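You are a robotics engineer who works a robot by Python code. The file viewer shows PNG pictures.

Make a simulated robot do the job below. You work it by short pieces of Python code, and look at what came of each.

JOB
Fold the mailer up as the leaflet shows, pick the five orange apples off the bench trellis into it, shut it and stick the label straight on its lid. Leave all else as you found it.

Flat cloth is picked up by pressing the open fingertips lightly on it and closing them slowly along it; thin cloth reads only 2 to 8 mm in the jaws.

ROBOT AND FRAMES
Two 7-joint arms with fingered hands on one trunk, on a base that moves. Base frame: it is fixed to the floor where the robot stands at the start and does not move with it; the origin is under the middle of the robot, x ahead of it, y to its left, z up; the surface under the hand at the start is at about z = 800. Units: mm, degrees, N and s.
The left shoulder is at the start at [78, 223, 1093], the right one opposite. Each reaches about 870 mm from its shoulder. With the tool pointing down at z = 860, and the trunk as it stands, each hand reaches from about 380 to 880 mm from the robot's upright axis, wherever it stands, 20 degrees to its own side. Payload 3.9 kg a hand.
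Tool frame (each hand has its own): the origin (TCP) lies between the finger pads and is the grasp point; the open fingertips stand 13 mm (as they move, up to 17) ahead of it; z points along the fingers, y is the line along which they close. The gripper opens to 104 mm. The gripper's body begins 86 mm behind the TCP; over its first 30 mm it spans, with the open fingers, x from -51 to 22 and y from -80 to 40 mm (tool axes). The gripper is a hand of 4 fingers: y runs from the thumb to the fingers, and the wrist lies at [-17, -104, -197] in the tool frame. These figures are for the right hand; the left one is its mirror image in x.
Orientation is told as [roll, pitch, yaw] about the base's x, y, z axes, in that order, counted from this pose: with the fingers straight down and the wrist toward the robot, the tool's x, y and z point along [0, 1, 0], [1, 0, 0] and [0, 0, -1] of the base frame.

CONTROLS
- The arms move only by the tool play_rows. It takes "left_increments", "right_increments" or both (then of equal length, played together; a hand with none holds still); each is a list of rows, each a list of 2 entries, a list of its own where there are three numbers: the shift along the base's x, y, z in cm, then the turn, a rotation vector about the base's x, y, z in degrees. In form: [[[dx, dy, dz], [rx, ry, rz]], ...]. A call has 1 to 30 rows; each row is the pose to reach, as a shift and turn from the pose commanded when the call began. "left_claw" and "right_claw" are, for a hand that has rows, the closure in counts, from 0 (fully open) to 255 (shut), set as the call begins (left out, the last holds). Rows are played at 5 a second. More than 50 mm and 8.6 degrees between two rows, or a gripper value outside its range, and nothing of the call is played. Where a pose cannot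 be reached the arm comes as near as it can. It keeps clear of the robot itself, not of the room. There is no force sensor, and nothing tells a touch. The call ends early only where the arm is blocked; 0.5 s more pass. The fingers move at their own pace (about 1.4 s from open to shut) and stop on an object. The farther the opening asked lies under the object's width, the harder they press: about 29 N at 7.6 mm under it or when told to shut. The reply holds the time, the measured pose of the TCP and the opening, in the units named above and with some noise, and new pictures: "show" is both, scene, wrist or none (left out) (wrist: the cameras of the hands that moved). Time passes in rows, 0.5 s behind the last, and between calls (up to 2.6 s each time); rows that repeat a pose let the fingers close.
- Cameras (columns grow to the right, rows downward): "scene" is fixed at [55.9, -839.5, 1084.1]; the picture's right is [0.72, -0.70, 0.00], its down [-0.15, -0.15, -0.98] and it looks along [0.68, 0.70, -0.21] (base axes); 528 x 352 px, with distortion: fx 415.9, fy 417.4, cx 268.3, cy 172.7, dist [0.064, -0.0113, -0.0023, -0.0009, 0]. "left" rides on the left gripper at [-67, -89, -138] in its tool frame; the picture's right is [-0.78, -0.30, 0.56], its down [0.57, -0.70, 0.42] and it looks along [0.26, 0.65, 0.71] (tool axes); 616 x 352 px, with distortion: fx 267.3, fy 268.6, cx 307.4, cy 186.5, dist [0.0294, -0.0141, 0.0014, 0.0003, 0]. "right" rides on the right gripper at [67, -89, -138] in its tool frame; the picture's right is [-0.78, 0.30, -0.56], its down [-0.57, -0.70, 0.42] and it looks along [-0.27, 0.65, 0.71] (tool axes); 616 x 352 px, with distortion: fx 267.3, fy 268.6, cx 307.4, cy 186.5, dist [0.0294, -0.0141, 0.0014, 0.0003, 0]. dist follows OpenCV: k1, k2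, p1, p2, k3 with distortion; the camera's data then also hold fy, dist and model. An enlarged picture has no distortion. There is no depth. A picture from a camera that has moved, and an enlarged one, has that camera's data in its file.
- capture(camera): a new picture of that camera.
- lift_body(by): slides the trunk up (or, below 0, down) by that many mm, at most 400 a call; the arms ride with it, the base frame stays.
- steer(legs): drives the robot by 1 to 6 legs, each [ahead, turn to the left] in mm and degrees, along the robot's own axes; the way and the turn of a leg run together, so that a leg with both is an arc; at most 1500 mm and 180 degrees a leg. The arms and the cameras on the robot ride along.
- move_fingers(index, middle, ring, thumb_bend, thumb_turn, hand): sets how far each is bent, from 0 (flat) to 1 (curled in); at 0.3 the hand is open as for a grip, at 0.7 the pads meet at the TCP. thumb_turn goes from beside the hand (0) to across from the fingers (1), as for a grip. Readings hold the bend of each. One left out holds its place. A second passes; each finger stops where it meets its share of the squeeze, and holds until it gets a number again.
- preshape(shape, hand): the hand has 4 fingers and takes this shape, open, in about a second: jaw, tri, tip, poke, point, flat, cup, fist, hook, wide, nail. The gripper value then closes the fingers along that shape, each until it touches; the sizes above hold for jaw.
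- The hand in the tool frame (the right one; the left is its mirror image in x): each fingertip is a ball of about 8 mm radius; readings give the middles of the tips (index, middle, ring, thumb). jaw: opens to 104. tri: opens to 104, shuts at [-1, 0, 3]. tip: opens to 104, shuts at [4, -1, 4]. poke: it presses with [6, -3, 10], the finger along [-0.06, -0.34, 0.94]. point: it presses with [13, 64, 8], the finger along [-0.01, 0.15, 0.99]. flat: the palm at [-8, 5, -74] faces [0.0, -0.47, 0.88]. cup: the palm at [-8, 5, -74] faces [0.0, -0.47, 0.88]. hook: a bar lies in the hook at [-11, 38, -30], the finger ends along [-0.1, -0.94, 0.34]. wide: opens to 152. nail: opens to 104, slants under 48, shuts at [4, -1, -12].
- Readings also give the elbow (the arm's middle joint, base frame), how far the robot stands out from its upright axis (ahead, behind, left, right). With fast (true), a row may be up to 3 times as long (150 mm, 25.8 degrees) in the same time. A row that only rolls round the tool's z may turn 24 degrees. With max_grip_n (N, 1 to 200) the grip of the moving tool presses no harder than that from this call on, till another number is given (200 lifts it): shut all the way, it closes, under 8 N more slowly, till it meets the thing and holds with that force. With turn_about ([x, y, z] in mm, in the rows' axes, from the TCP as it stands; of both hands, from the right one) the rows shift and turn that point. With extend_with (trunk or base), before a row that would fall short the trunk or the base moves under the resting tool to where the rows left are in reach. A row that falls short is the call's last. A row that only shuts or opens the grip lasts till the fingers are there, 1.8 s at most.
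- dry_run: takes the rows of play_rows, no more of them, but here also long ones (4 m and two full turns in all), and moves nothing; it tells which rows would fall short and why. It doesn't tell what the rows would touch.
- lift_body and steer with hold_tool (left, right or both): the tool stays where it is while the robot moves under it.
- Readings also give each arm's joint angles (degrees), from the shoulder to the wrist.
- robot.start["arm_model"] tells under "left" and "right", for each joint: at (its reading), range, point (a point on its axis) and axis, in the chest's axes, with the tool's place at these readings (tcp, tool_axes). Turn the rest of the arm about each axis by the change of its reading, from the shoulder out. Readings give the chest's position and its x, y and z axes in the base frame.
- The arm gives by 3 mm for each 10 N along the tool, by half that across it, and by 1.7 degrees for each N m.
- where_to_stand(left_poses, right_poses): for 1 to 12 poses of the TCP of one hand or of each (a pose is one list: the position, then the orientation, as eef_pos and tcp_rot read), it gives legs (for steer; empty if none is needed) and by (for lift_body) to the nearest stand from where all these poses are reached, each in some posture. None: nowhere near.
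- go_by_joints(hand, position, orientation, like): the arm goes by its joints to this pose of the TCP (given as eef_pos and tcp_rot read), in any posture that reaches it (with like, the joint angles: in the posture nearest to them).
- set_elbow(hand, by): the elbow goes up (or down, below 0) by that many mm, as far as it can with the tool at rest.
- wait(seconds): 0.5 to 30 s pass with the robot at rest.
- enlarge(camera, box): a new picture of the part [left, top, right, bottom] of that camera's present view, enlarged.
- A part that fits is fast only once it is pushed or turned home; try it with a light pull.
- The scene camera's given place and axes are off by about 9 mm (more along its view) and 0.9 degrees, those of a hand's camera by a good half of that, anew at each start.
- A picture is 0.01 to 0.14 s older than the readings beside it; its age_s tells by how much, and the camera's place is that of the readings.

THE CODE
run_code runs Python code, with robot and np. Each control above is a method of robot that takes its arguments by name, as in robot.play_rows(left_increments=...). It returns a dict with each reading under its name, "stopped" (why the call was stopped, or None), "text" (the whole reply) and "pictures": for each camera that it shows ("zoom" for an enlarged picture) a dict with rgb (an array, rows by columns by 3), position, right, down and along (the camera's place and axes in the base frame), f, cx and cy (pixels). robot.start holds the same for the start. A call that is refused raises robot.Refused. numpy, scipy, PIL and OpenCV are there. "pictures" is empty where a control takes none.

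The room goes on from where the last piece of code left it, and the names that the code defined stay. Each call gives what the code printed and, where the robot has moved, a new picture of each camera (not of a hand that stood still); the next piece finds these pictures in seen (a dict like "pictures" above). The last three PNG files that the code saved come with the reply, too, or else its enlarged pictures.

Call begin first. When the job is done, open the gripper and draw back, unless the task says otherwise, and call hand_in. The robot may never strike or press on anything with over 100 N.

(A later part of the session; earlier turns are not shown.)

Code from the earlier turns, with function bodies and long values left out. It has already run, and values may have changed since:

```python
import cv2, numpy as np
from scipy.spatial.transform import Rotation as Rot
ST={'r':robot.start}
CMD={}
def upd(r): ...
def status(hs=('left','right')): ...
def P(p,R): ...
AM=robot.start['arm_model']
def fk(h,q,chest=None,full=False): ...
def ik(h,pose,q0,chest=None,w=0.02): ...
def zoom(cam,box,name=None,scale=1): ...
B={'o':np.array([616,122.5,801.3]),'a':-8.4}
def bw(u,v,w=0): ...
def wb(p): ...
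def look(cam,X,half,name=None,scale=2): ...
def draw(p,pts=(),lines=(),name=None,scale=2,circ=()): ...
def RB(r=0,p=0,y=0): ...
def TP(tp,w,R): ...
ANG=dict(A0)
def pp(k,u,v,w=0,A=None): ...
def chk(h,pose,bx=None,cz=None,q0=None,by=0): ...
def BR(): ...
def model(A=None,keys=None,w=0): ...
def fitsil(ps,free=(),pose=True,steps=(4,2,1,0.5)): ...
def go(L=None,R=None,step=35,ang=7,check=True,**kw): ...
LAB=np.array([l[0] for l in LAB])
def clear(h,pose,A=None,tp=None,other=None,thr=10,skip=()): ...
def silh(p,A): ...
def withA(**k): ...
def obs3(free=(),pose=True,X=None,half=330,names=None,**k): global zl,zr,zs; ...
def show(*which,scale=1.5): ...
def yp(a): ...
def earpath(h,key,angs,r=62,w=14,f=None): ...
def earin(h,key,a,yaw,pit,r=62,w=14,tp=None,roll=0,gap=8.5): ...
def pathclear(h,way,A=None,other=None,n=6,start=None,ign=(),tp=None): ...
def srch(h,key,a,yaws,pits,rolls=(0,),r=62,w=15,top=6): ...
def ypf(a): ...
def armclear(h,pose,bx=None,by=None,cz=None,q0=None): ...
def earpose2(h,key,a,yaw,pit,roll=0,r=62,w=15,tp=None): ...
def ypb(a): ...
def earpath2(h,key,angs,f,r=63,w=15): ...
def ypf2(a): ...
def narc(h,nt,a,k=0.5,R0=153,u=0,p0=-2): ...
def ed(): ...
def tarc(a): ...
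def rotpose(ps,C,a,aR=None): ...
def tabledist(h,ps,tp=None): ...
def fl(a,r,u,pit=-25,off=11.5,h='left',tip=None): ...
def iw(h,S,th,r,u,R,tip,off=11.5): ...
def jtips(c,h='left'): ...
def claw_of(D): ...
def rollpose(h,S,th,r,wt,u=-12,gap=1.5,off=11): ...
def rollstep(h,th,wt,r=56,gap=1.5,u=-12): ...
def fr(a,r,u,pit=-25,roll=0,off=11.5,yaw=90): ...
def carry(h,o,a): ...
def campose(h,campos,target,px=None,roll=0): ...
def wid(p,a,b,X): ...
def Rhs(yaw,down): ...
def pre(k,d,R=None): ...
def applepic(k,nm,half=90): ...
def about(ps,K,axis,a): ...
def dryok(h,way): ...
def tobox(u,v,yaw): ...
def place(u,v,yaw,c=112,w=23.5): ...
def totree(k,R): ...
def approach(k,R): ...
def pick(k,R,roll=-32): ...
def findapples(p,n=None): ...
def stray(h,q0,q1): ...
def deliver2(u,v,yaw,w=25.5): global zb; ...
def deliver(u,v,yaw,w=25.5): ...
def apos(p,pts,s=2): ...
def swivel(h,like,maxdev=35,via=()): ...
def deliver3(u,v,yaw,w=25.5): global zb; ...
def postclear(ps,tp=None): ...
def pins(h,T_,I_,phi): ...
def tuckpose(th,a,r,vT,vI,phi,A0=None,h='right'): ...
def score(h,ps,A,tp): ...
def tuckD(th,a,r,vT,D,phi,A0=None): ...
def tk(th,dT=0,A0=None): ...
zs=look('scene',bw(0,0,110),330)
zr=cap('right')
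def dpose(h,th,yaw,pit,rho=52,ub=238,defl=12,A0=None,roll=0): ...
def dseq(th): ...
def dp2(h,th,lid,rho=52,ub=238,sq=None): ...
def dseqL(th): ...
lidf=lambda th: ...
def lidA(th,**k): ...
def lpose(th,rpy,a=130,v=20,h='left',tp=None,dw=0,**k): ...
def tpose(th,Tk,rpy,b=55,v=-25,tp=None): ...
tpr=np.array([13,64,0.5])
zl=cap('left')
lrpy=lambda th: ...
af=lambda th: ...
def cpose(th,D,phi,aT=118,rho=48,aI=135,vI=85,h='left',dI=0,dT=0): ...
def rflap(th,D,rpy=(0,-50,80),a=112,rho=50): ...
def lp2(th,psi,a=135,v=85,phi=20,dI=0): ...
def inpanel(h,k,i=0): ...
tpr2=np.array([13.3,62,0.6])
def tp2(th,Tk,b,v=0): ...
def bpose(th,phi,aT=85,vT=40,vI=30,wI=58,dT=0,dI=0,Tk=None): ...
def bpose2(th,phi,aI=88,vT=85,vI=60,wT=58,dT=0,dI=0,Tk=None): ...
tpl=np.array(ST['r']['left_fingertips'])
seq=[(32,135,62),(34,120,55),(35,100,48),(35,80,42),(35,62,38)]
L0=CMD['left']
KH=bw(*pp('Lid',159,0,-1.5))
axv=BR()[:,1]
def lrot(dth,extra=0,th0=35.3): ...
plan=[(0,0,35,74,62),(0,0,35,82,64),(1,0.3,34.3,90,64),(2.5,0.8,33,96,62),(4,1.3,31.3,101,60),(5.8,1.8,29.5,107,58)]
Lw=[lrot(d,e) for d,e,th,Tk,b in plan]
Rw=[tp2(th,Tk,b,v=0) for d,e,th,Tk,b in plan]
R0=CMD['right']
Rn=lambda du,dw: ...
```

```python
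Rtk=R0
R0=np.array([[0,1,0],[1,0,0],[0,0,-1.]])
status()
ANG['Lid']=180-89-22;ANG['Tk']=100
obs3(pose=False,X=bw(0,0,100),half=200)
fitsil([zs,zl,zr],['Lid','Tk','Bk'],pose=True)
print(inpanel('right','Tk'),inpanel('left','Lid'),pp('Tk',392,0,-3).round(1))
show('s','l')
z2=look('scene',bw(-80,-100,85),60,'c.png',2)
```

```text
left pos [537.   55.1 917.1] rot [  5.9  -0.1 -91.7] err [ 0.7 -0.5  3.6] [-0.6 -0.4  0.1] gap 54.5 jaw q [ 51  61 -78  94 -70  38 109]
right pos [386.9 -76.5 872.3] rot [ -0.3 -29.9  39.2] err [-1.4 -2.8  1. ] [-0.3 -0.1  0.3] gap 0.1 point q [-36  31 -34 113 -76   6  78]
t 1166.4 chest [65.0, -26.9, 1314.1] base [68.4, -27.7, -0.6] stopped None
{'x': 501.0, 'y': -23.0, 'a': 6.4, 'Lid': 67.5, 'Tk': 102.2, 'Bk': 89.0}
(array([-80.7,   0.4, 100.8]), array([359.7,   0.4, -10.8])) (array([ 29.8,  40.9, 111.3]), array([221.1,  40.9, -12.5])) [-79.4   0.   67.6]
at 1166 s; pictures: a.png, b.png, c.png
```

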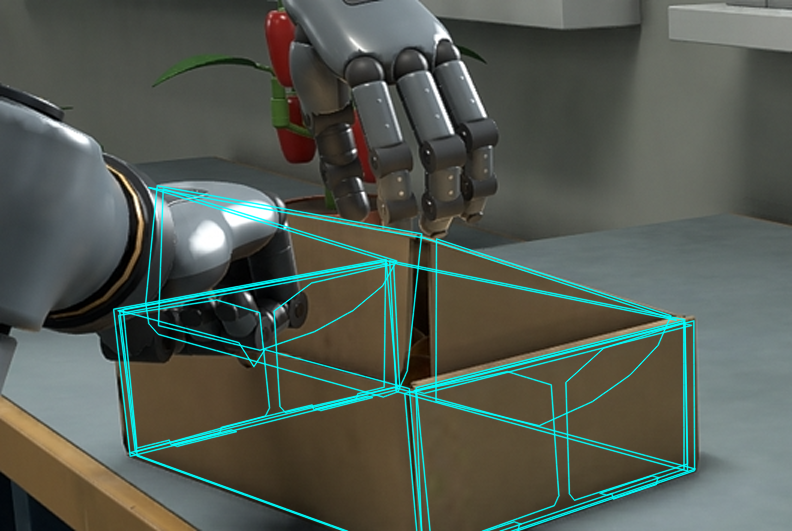

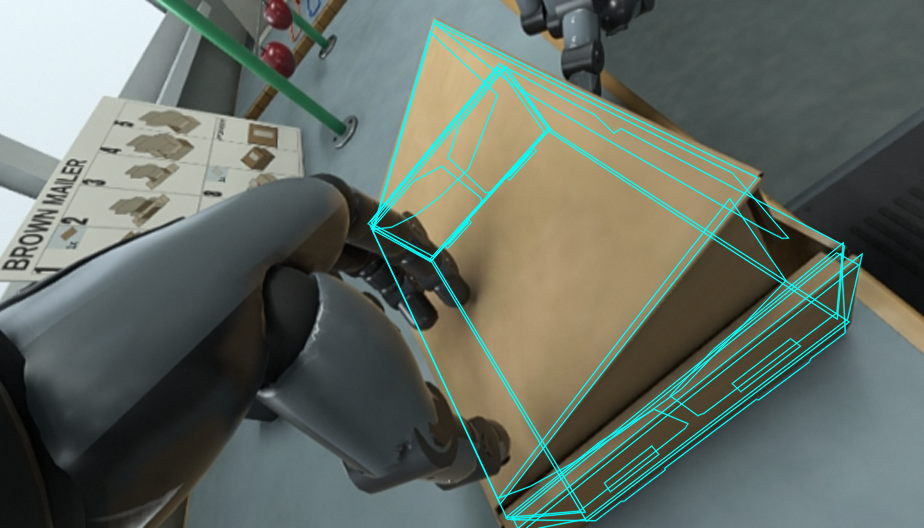

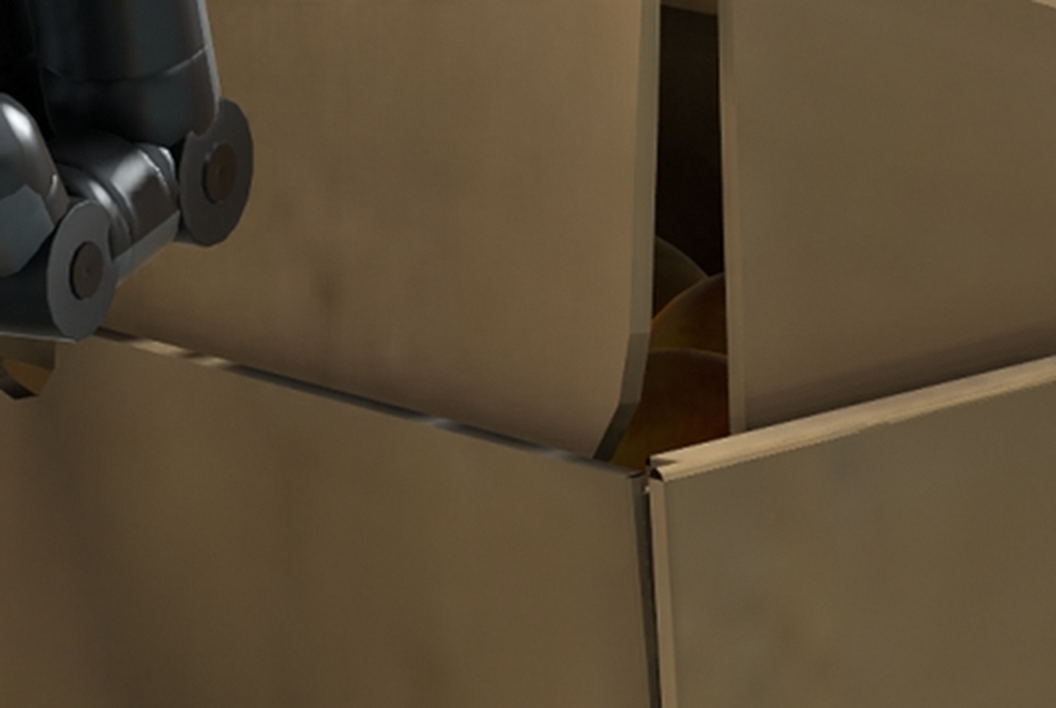

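```python
B['o'][:2]=[501,-21.5];B['a']=6.3
go(R=[Rn(-6,0) if False else (Rtk[0]+BR()@np.array([-8,0,0]),Rtk[1]),(Rtk[0]+BR()@np.array([-25,-25,10]),Rtk[1])],step=8)
seq=[(22,64,38,-63),(20.5,85,32,-66),(18,110,26,-69),(13,128,22,-70),(8,130,20,-70)]
Lw=[lp2(th,ps,a=a,v=v,dI=-2.5)[0] for th,a,v,ps in seq]
for (th,a,v,ps),w_ in zip(seq,Lw): print(a,wb(w_[0]+w_[1]@tpl[0]).round(),clear('left',w_,lidA(th,Tk=98),other=CMD['right'],thr=10),chk('left',w_)[:45])
r_=dryok('left',Lw);print(r_)
if r_=='ok':
    go(L=Lw,step=7)
    ANG['Lid']=180-89-9;ANG['Tk']=94
    obs3(pose=False,X=bw(0,0,70),half=200)
    fitsil([zs,zl,zr],['Lid'],pose=True)
    show('s','l','r')
```

```text
right pos [ 365.8 -104.3  881.9] rot [ -0.1 -29.8  39. ] err [-0.9 -3.1  0.6] [-0.2  0.1  0.2] gap 96.2 point q [-45  30 -28 117 -73  12  71]
t 1167.9 chest [65.6, -26.7, 1314.3] base [68.4, -27.7, -0.5] stopped None
64 [ 26.  38. 107.] {'Lid:indextip': -3, 'Lid:middletip': 8, 'Lid:thumbtip': 9} q [ 52.  61. -79.  95. -73.  37. 112.] e 0 0 
85 [  5.  32. 113.] {'Lid:index': 10, 'Lid:indextip': -2, 'Lid:middletip': 7} q [ 55.  62. -81. 100. -81.  37. 121.] e 0 0 
110 [-20.  26. 118.] {'Lid:index': 9, 'Lid:indextip': -3, 'Lid:middletip': 7} q [ 57.  62. -81. 107. -93.  39. 133.] e 0 0 
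128 [-41.  22. 113.] {'Lid:index': 9, 'Lid:indextip': -3, 'Lid:middletip': 7} q [  52.   62.  -76.  114. -109.   42.  144.]
130 [-45.  20. 102.] {'Lid:index': 9, 'Lid:indextip': -3, 'Lid:middletip': 7} q [  45.   61.  -71.  117. -121.   44.  148.]
ok
left pos [464.6  27.4 919.8] rot [ 19.6  10.4 -92. ] err [1.4 1.  2.5] [ 0.1 -0.3  0.2] gap 55.1 jaw q [  60   62  -86  117 -121   37  158]
t 1171.4 chest [67.2, -26.0, 1315.7] base [68.4, -27.7, -0.5] stopped None
{'x': 495.5, 'y': -22.0, 'a': 8.0, 'Lid': 83.5}
at 1172 s; pictures: scene, right, left, a.png, b.png, c.png
```

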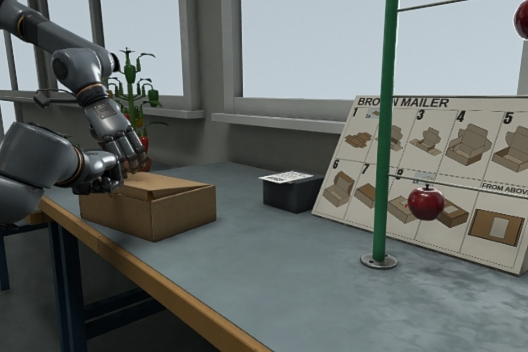

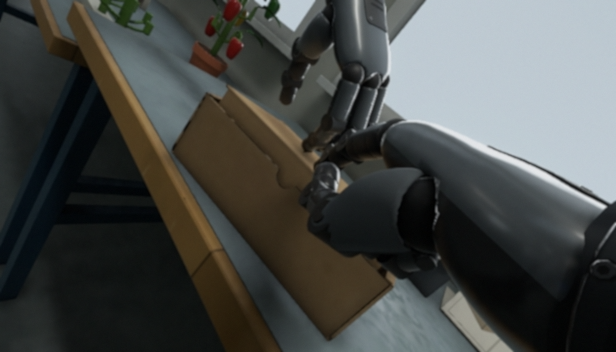

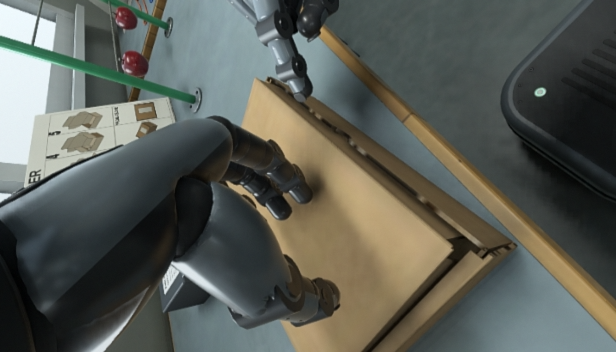

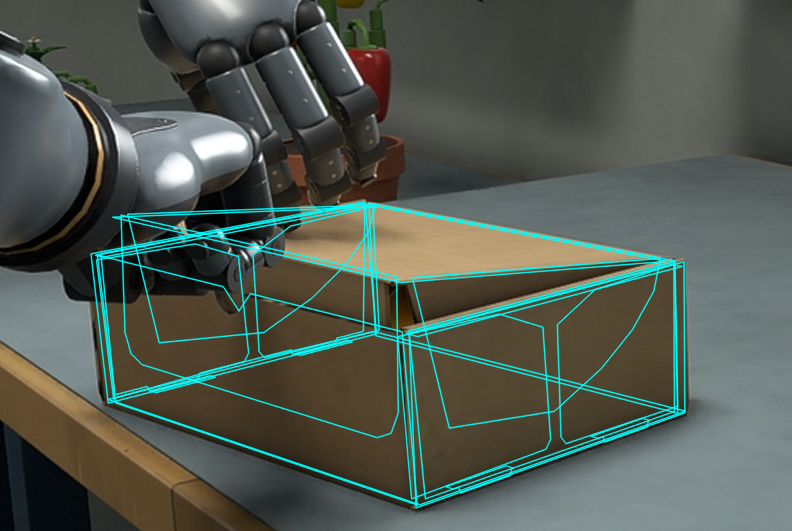

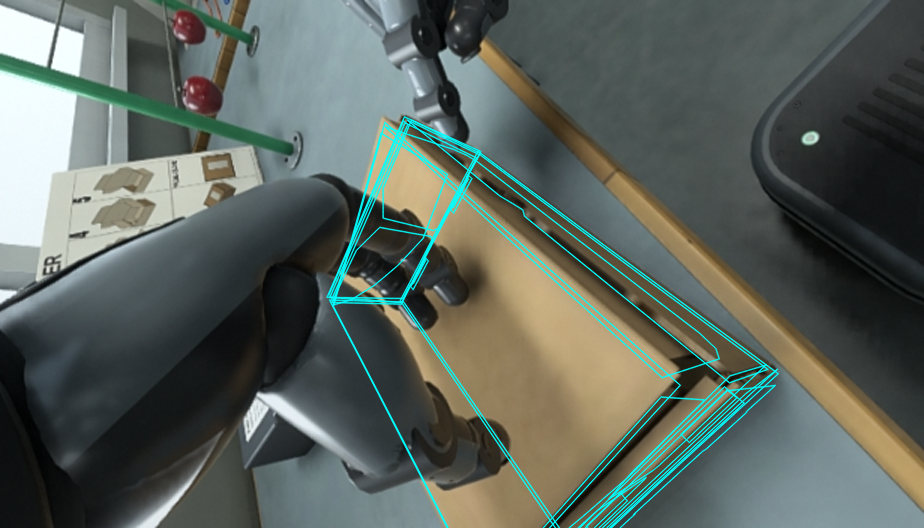

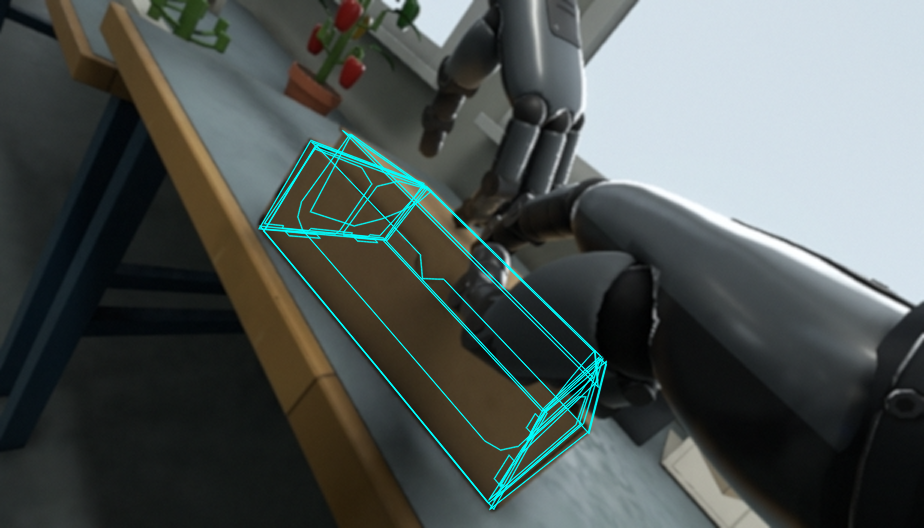

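```python
go(R=[TP(tpr,bw(-110,-150,125),RB(0,-25,40))],step=25)
cl=CMD['left']
dn=lambda d,du=0:(cl[0]+BR()@np.array([du,0,-d]),cl[1])
print(clear('left',dn(20),lidA(0,Tk=88),thr=10))
go(L=[dn(8,-1),dn(15,-1.5),dn(20,-1.5)],step=5)
upd(robot.wait(seconds=1.0))
ANG['Lid']=180-89;ANG['Tk']=88
obs3(pose=False,X=bw(0,0,60),half=180)
print(inpanel('left','Lid'))
draw(zs,name='a.png',scale=2);draw(zl,name='b.png',scale=1.5);draw(zr,lines=model(),name='c.png',scale=1.5)
```

```text
right pos [ 378.9 -238.7  897.9] rot [  0.2 -24.9  48.1] err [ 0.9 -1.  -2. ] [0.  0.2 0.2] gap 96.2 point q [-44  48  -9 115 -61  30  78]
t 1173.9 chest [67.5, -26.3, 1315.2] base [68.4, -27.7, -0.5] stopped None
{'Lid:index': 8, 'Lid:indextip': -5, 'Lid:middletip': 2}
left pos [463.1  26.7 900.8] rot [ 19.5  10.2 -92.2] err [1.4 0.5 3.5] [-0.1 -0.2  0.1] gap 54.0 jaw q [  58   60  -87  115 -123   36  158]
t 1175.4 chest [66.9, -26.1, 1315.3] base [68.4, -27.7, -0.5] stopped None
(array([-38.2,  22.9,  86.3]), array([279.5,  22.9, -11.3]))
at 1176 s; pictures: scene, right, left, a.png, b.png, c.png
```

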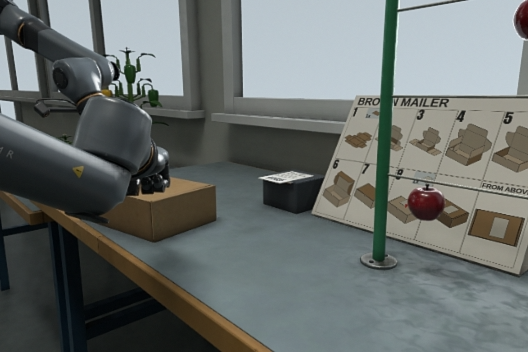

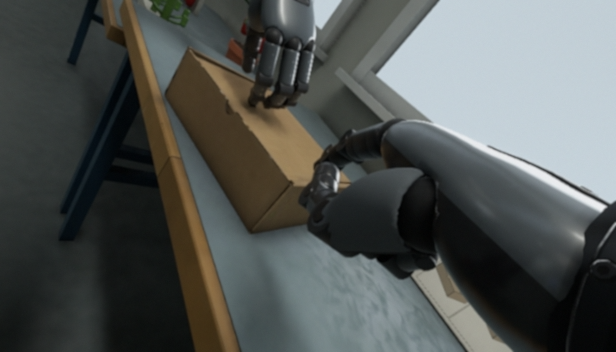

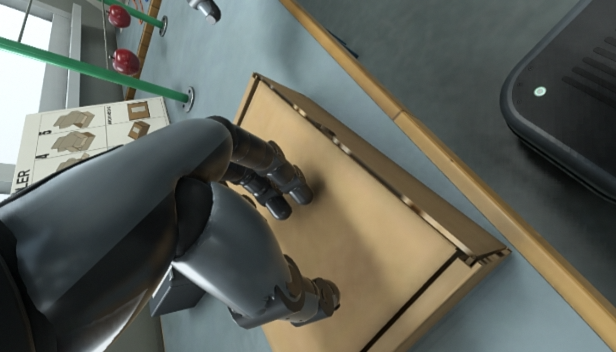

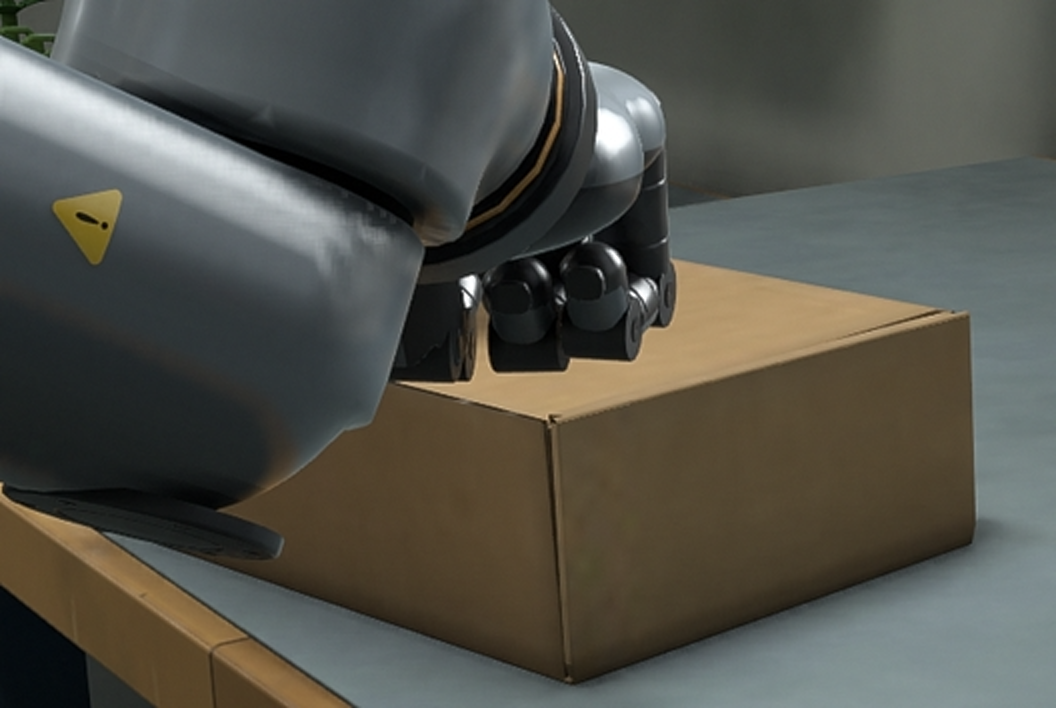

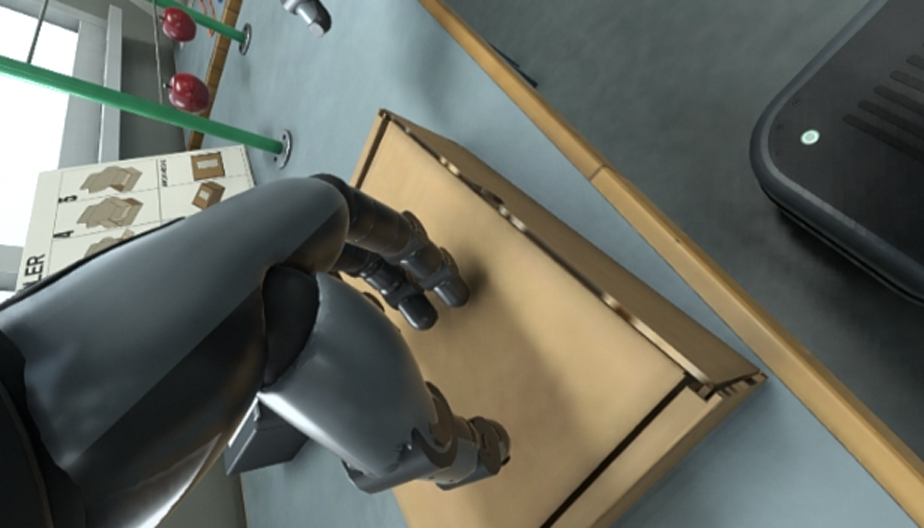

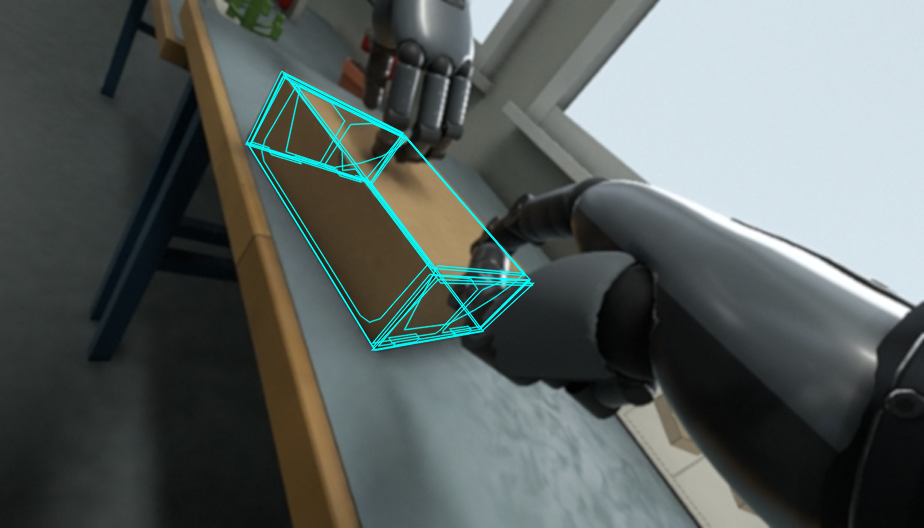

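```python
go(L=[dn(22,-1.5)],step=5)
upd(robot.wait(seconds=4.0))
go(L=[dn(18,-1.5),dn(14,-1.5),dn(10,-1.5),dn(5,-1)],step=2)
upd(robot.wait(seconds=1.0))
obs3(pose=False,X=bw(0,0,60),half=180)
print(inpanel('left','Lid'))
draw(zs,name='a.png',scale=2);draw(zl,name='b.png',scale=1.5)
zz=look('right',bw(0,0,70),150,'c.png',2)
```

```text
left pos [463.2  26.6 900.3] rot [ 19.4  10.1 -92.2] err [1.5 0.4 5. ] [-0.2 -0.1  0.1] gap 54.0 jaw q [  58   61  -87  115 -123   35  158]
t 1176.8 chest [66.5, -26.1, 1314.5] base [68.4, -27.7, -0.5] stopped None
left pos [463.2  26.2 913.6] rot [ 19.5  10.5 -92.1] err [ 1.  -0.1  1.3] [ 0.2 -0.2  0.2] gap 55.1 jaw q [  60   62  -87  117 -122   36  158]
t 1183.0 chest [67.6, -26.7, 1316.1] base [68.4, -27.7, -0.5] stopped None
(array([-39.3,  20.4,  98.9]), array([280.6,  20.4, -23.9]))
at 1184 s; pictures: scene, left, a.png, b.png, c.png
```

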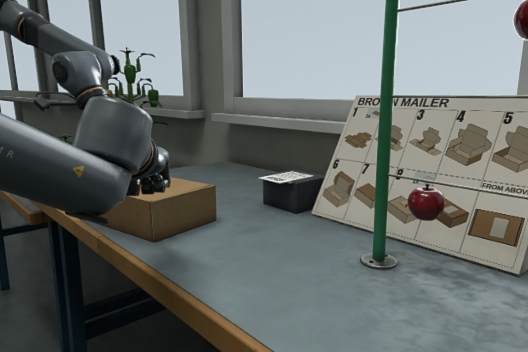

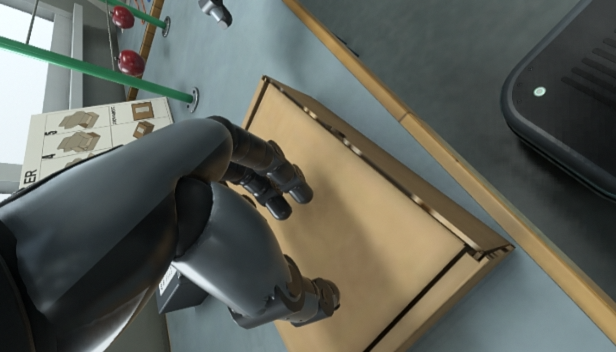

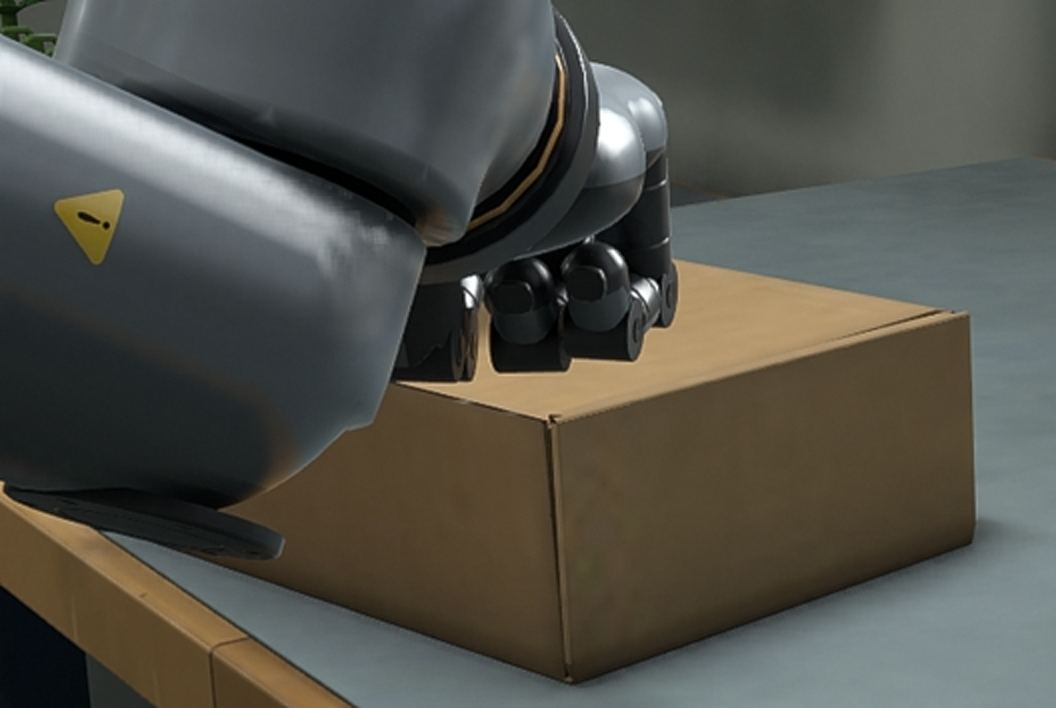

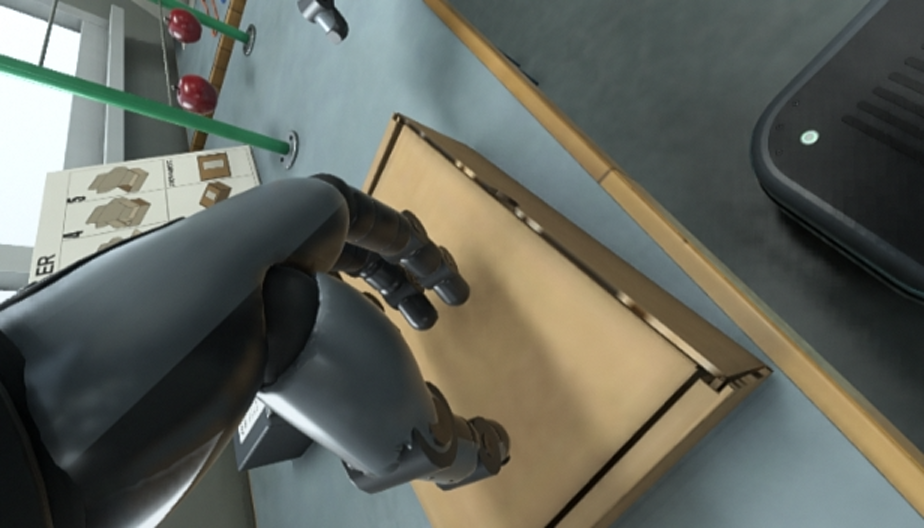

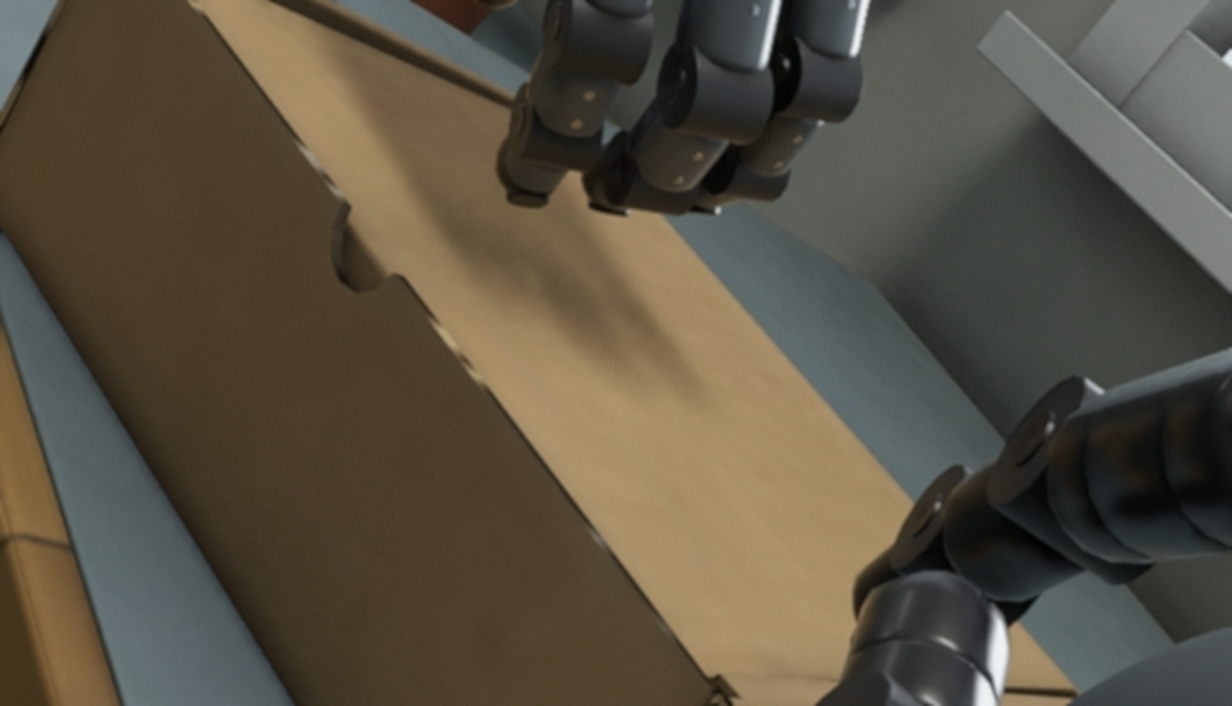

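```python
cl=CMD['left']
l1=(cl[0]+[0,0,50],cl[1]);l2=P([500,230,980],[0,-5,-65])
print(dryok('left',[l1,l2]))
go(L=[l1,l2])
r1=P([470,-270,990],[0,-20,25])
print(dryok('right',[r1]));go(R=[r1])
LABc=np.mean(LAB,axis=0);print(LAB)
zz=look('right',LABc,110,'a.png',2)
z2=look('scene',LABc,100,'b.png',2)
z3=zoom('scene',[370,170,528,275],'c.png',2)
```

```text
ok
left pos [499.1 229.8 982.9] rot [  0.2  -5.2 -65. ] err [-0.9 -0.2  2.9] [-0.1 -0.3  0. ] gap 54.9 jaw q [ 35  98 -74 113 -35  28  91]
t 1186.2 chest [67.7, -26.8, 1316.6] base [68.4, -27.7, -0.5] stopped None
ok
right pos [ 470.7 -270.   986.8] rot [  0.3 -19.5  25.2] err [ 0.7  0.  -3.2] [0.  0.6 0.3] gap 96.2 point q [-32  92 -18 128 -53 -12 120]
t 1187.6 chest [67.1, -26.2, 1316.6] base [68.4, -27.7, -0.5] stopped None
[[ 724.9 -131.3  873.8]
 [ 719.5 -208.8  874.4]
 [ 835.  -214.7  874.6]
 [ 839.2 -137.9  873.9]]
at 1188 s; pictures: scene, right, left, a.png, b.png, c.png
```

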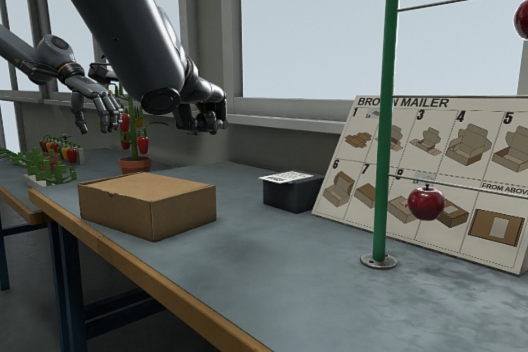

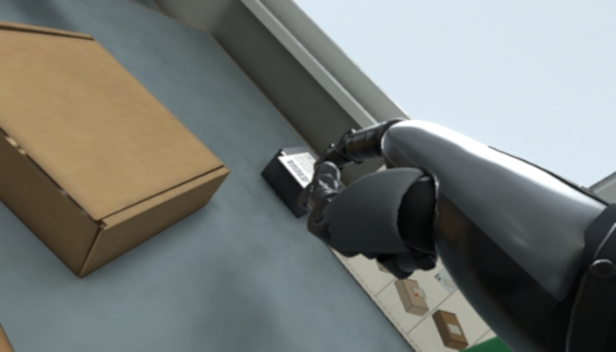

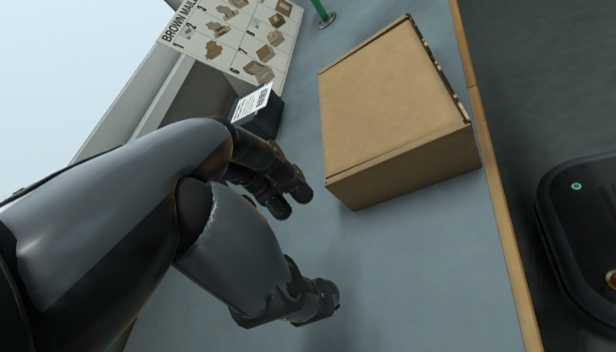

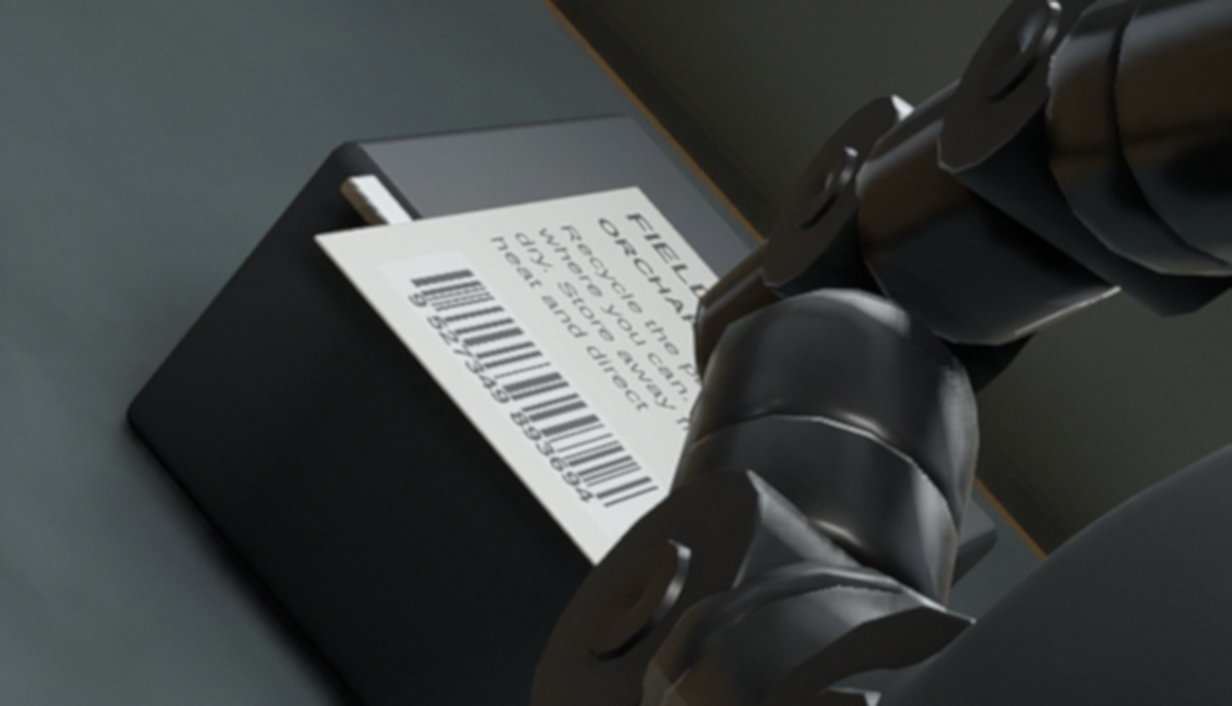

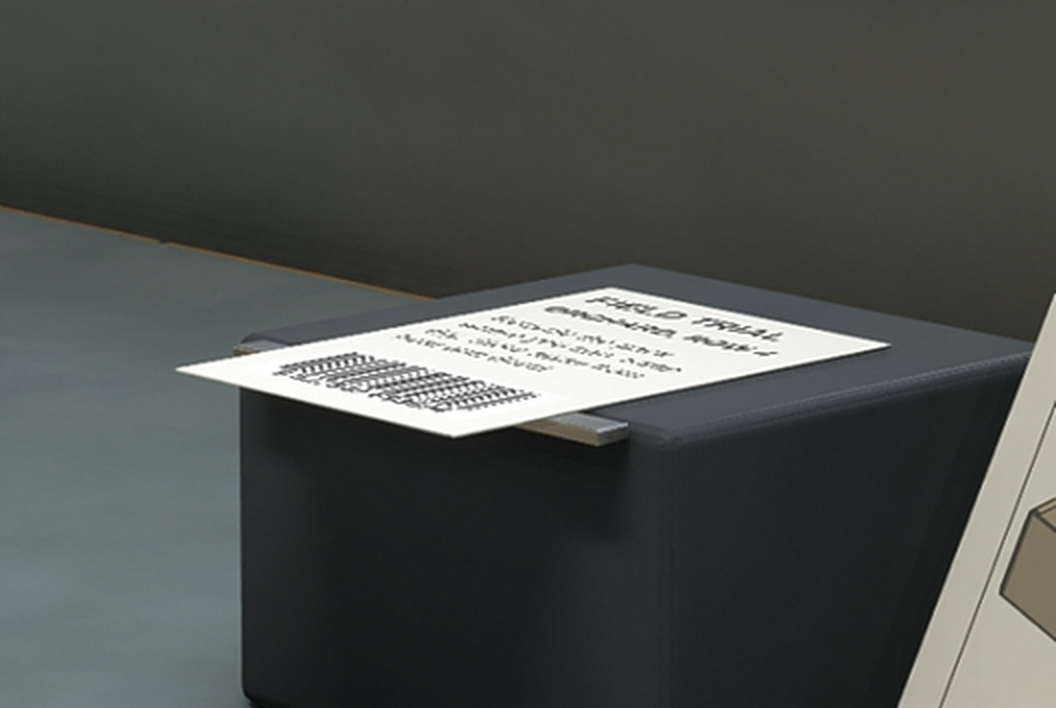

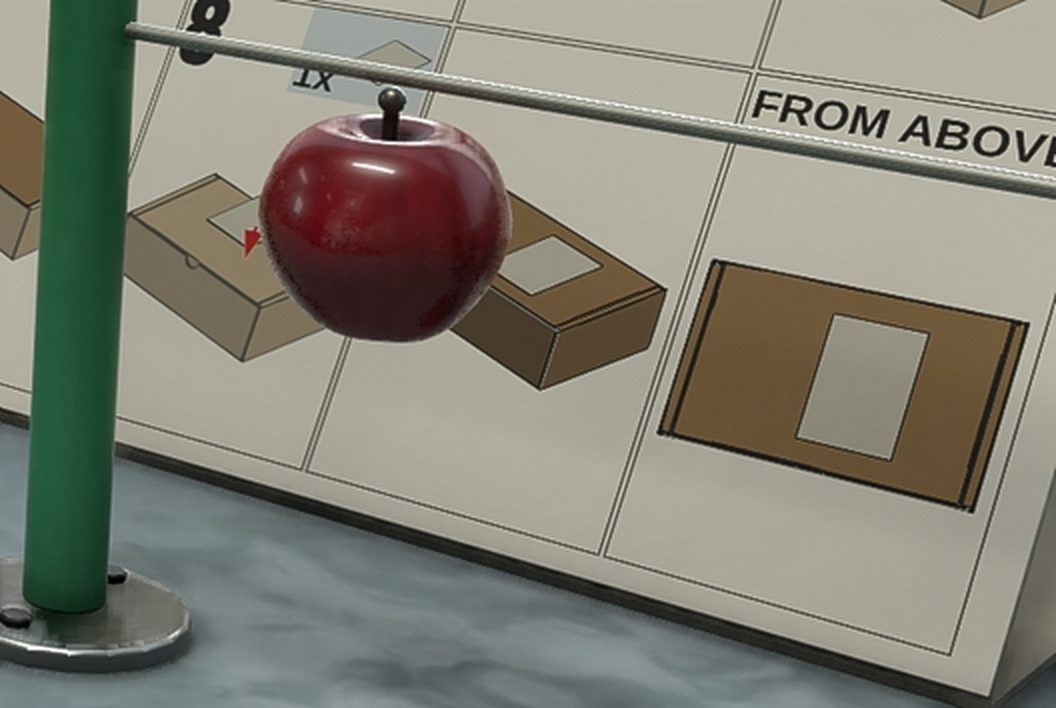

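```python
import cv2
Hm=cv2.getPerspectiveTransform(np.float32([(712,260),(1030,322),(973,512),(658,433)]),np.float32([(83,128),(83,-128),(-83,-128),(-83,128)]))
q_=cv2.perspectiveTransform(np.float32([[(835,313),(930,333),(891,461),(796,438)]]),Hm)[0];print(q_.round(1),q_.mean(0))
def Rup(psi,al,roll=0):
    f=np.array([np.cos(np.radians(psi)),np.sin(np.radians(psi)),0]);zz=np.array([0,0,1.]);a=np.radians(al)
    z=f*np.cos(a)-zz*np.sin(a);y=-zz*np.cos(a)-f*np.sin(a);R_=np.c_[np.cross(y,z),y,z]
    return R_@Rot.from_euler('z',roll,degrees=True).as_matrix()
rng=np.random.default_rng(1)
def iks(h,pose,n=40,bx=None,cz=None):
    c=np.array(ST['r']['chest position'],float);C=np.array(ST['r']['chest axes']).T
    if bx is not None:c[0]=bx
    if cz is not None:c[2]=cz
    rg=np.array(AM[h]['range']);out=[]
    for i in range(n):
        q0=np.r_[rng.uniform(-40,50),rng.uniform(0,70),rng.uniform(-70,30),rng.uniform(40,130),rng.uniform(-150,150),rng.uniform(-90,90),rng.uniform(-160,160)]
        s=ik(h,pose,q0,(c,C))
        if s[1]<1 and s[2]<0.5:
            pts=fk(h,s[0],(c,C),True)[2];m=np.minimum(s[0]-rg[:,0],rg[:,1]-s[0]).min()
            out.append((round(m),s[0].round().astype(int).tolist(),pts[3].round().astype(int).tolist()))
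    out.sort(reverse=True);return out
pick=(np.array([731,-172,874.]),Rup(-3,0));place=(bw(-49,-20,78+38),Rup(B['a'],22))
for nm,p_ in (('pick',pick),('place',place)):
    print(nm)
    for o in iks('right',p_,30)[:14]: print('  ',o)
print(ST['r']['right_joint angles'],ST['r']['trunk travel left (down, up)'])
```

```text
[[ 57.6  16.5]
 [ 57.  -59.2]
 [-57.8 -59.1]
 [-57.8  17. ]] [ -0.2 -21.2]
pick
   (58, [38, 35, -79, 76, -15, -48, -77], [325, -375, 1128])
   (58, [37, 35, -79, 76, -15, -48, -77], [324, -375, 1127])
   (56, [33, 33, -73, 76, -17, -48, -82], [310, -370, 1112])
   (51, [49, 38, -96, 78, -10, -49, -64], [361, -376, 1168])
   (50, [24, 27, -59, 75, -22, -45, -94], [277, -350, 1081])
   (49, [51, 38, -98, 78, -9, -49, -62], [365, -375, 1174])
   (45, [20, 22, -50, 74, -25, -44, -102], [257, -330, 1063])
   (42, [17, 19, -46, 73, -26, -43, -107], [247, -318, 1056])
   (41, [17, 18, -44, 73, -27, -42, -108], [244, -314, 1053])
   (39, [15, 16, -41, 73, -28, -41, -111], [238, -305, 1049])
   (33, [13, 10, -35, 72, -31, -39, -117], [225, -282, 1041])
   (18, [8, -5, -18, 71, -37, -34, -135], [204, -216, 1036])
   (1, [79, 27, -121, 75, -163, 47, 127], [437, -292, 1275])
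   (1, [79, 27, -121, 75, -163, 47, 127], [437, -292, 1275])
place
   (25, [-21, 10, -57, 119, -31, -76, -139], [42, -269, 1041])
   (25, [-23, 7, -56, 119, -33, -74, -141], [32, -257, 1044])
   (25, [-25, 6, -55, 119, -33, -74, -143], [26, -249, 1046])
   (24, [-14, 16, -61, 120, -27, -79, -131], [76, -304, 1037])
   (24, [-15, 15, -60, 120, -27, -78, -132], [71, -299, 1037])
   (24, [-17, 13, -59, 120, -29, -77, -135], [59, -288, 1038])
   (22, [-1, 26, -68, 122, -19, -83, -118], [138, -351, 1044])
   (21, [3, 28, -71, 123, -17, -84, -113], [159, -363, 1050])
   (19, [19, 36, -83, 125, -8, -86, -98], [236, -392, 1082])
   (18, [23, 37, -86, 126, -6, -86, -94], [254, -395, 1092])
   (17, [43, 40, -101, 127, 3, -84, -77], [334, -393, 1150])
   (17, [39, 40, -98, 127, 1, -85, -80], [321, -395, 1139])
   (17, [34, 40, -94, 127, -1, -85, -85], [299, -398, 1122])
   (12, [-40, -10, -51, 117, -41, -64, -160], [-20, -162, 1083])
[-31.8, 92.0, -17.6, 128.2, -52.7, -12.2, 120.2] [-768.0, 172.0]
at 1188 s; pictures: none, as the robot has not moved
```

```python
obs3(pose=False,X=bw(0,0,60),half=200)
fitsil([zs,zl,zr],[],pose=True)
rp=RB(0,-18,80)
pA=TP(tpr,bw(22,-165,130),rp);pB=TP(tpr,bw(22,-150,48),rp);pC=TP(tpr,bw(22,-139,48),rp);pD=TP(tpr,bw(30,-60,48),rp)
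pathclear('right',[pA,pB,pC],ANG,CMD['left']);print(dryok('right',[pA,pB,pC,pD]),chk('right',pB),chk('right',pD))
```

```text
{'x': 494.0, 'y': -22.5, 'a': 8.1}
  -> [  24. -227.  111.] {}
  -> [  24. -212.   29.] {}
  -> [  24. -201.   29.] {'SR:index': 5, 'SR:indextip': 3, 'TR:index': 7, 'EBR:indextip': 8, 'IR:indextip': 9, 'EBR:index': 10, 'TR:indextip': 11, 'IR:index': 12}
ok q [ 21.  48. -46.  61. -55.  64.  68.] e 0 0 elbow [ 254. -443. 1132.] wrist [ 559. -390.  985.] q [ 23.  43. -50.  68. -60.  55.  76.] e 0 0 elbow [ 264. -423. 1119.] wrist [ 555. -300.  985.]
at 1188 s; pictures: scene, 2145_zoom.png
```

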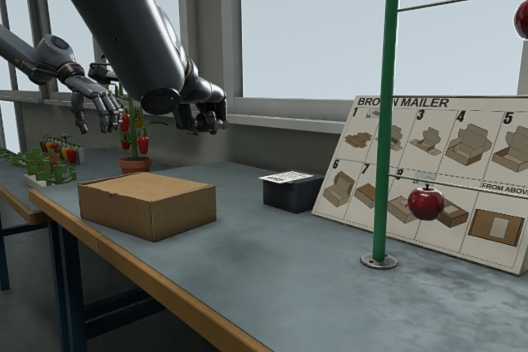

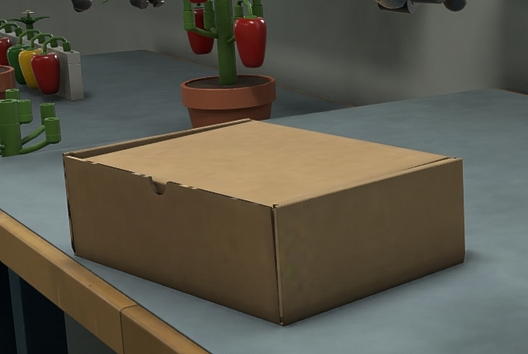

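```python
rp=RB(0,-20,75)
pA=TP(tpr,bw(20,-165,130),rp);pB=TP(tpr,bw(20,-152,48),rp);pC=TP(tpr,bw(20,-139,48),rp)
pD=(pC[0]+[10,45,0],rp)
go(R=[pA,pB]);go(R=[pC,pD],step=8)
B['o'][:2]+=[5,44];B['a']-=4
obs3(pose=False,X=bw(0,0,60),half=200)
fitsil([zs,zl,zr],[],pose=True)
show('s','l','r')
```

```text
right pos [ 543.2 -232.2  827.8] rot [  0.1 -19.9  83.3] err [ 2.3 -0.6 -0.3] [-0.1  0.1  0.2] gap 96.2 point q [ 16  47 -40  64 -57  62  69]
t 1191.1 chest [67.5, -26.5, 1316.6] base [68.4, -27.7, -0.5] stopped None
right pos [ 549.3 -175.2  828.3] rot [  0.1 -19.9  83.3] err [ 0.3 -1.5  0.2] [-0.1  0.1  0.2] gap 0.0 point q [ 18  44 -44  66 -59  56  74]
t 1193.1 chest [67.7, -26.3, 1316.6] base [68.4, -27.7, -0.5] stopped None
{'x': 495.0, 'y': 16.0, 'a': 11.9}
at 1194 s; pictures: scene, right, a.png, b.png, c.png
```

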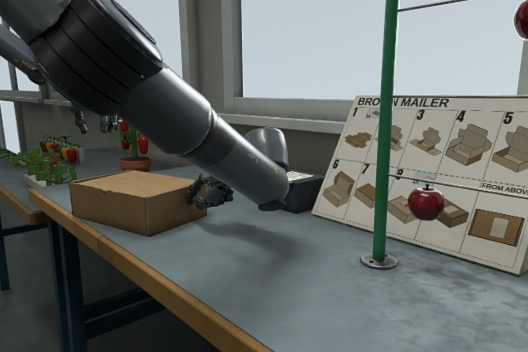

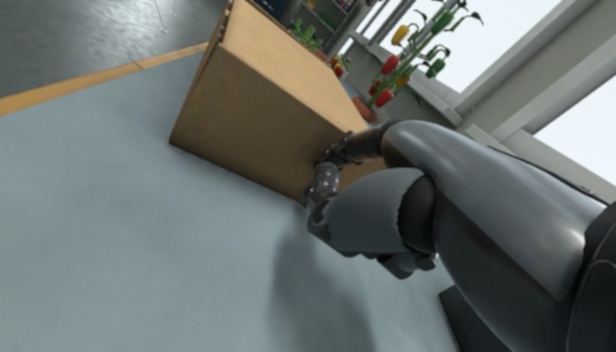

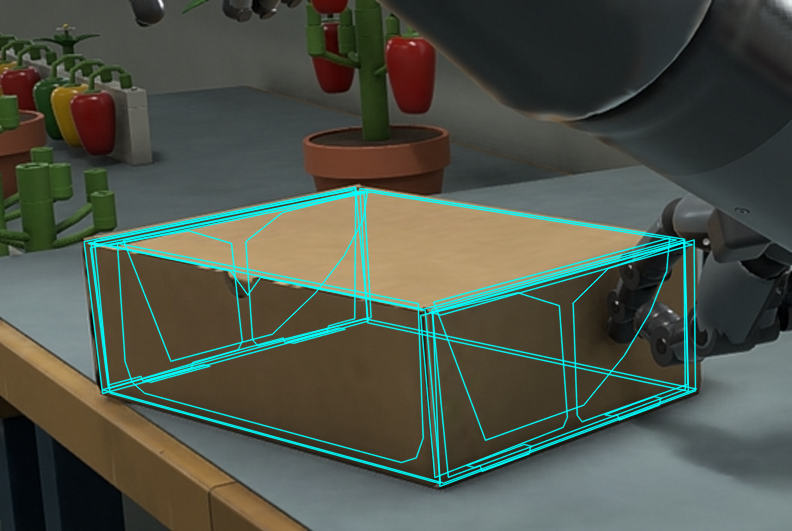

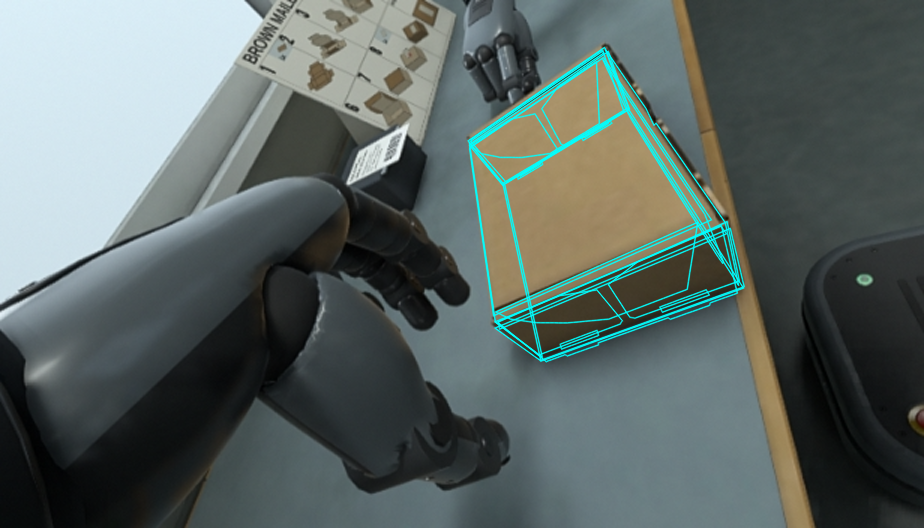

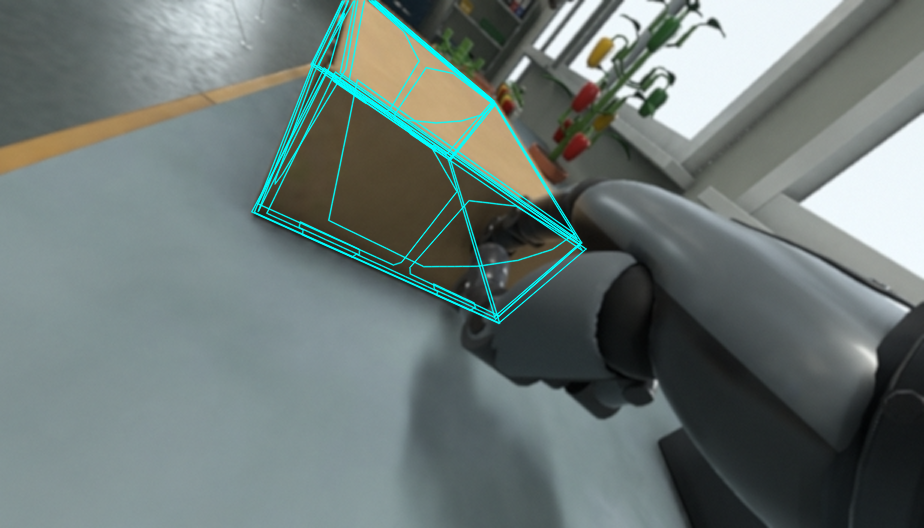

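```python
rp=RB(0,-20,72)
c_=CMD['right'];pA=(c_[0]+BR()@np.array([0,-15,0]),c_[1]);pB=TP(tpr,bw(-42,-152,48),rp);pC=TP(tpr,bw(-42,-139,48),rp)
pD=(pC[0]+[-2,36,0],rp)
pathclear('right',[pA,pB,pC],ANG)
go(R=[pA,pB],step=20);go(R=[pC,pD],step=8)
B['o'][:2]+=[5,28];B['a']-=8
obs3(pose=False,X=bw(0,0,60),half=200)
fitsil([zs,zl,zr],[],pose=True)
show('s','l')
```

```text
-> [  14. -212.   27.] {'EBR:index': 7, 'EBR:indextip': 3, 'DR:indextip': 10, 'SR:index': 2, 'SR:indextip': -1, 'TR:index': 5, 'TR:indextip': 9, 'IR:index': 8, 'IR:indextip': 5}
  -> [ -48. -213.   27.] {}
  -> [ -48. -200.   27.] {'SR:indextip': 2, 'SR:index': 5, 'EFR:indextip': 7, 'TR:index': 8, 'IR:indextip': 8, 'EFR:index': 11, 'TR:indextip': 11, 'IR:index': 12}
right pos [ 493.5 -206.3  828.5] rot [  0.  -19.8  83.6] err [ 1.7 -3.6  0.4] [-0.2  0.  -0.3] gap 96.1 point q [  8  50 -39  77 -60  56  72]
t 1194.9 chest [66.1, -25.0, 1315.6] base [68.4, -27.7, -0.6] stopped None
right pos [ 487.9 -156.9  828.2] rot [  0.1 -19.8  83.7] err [ 0.8 -2.9  0.1] [-0.2  0.1 -0.2] gap 0.0 point q [  9  48 -42  80 -63  51  77]
t 1196.8 chest [68.1, -26.8, 1314.4] base [68.4, -27.7, -0.6] stopped None
{'x': 495.0, 'y': 45.5, 'a': 8.7}
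at 1198 s; pictures: scene, right, a.png, b.png
```

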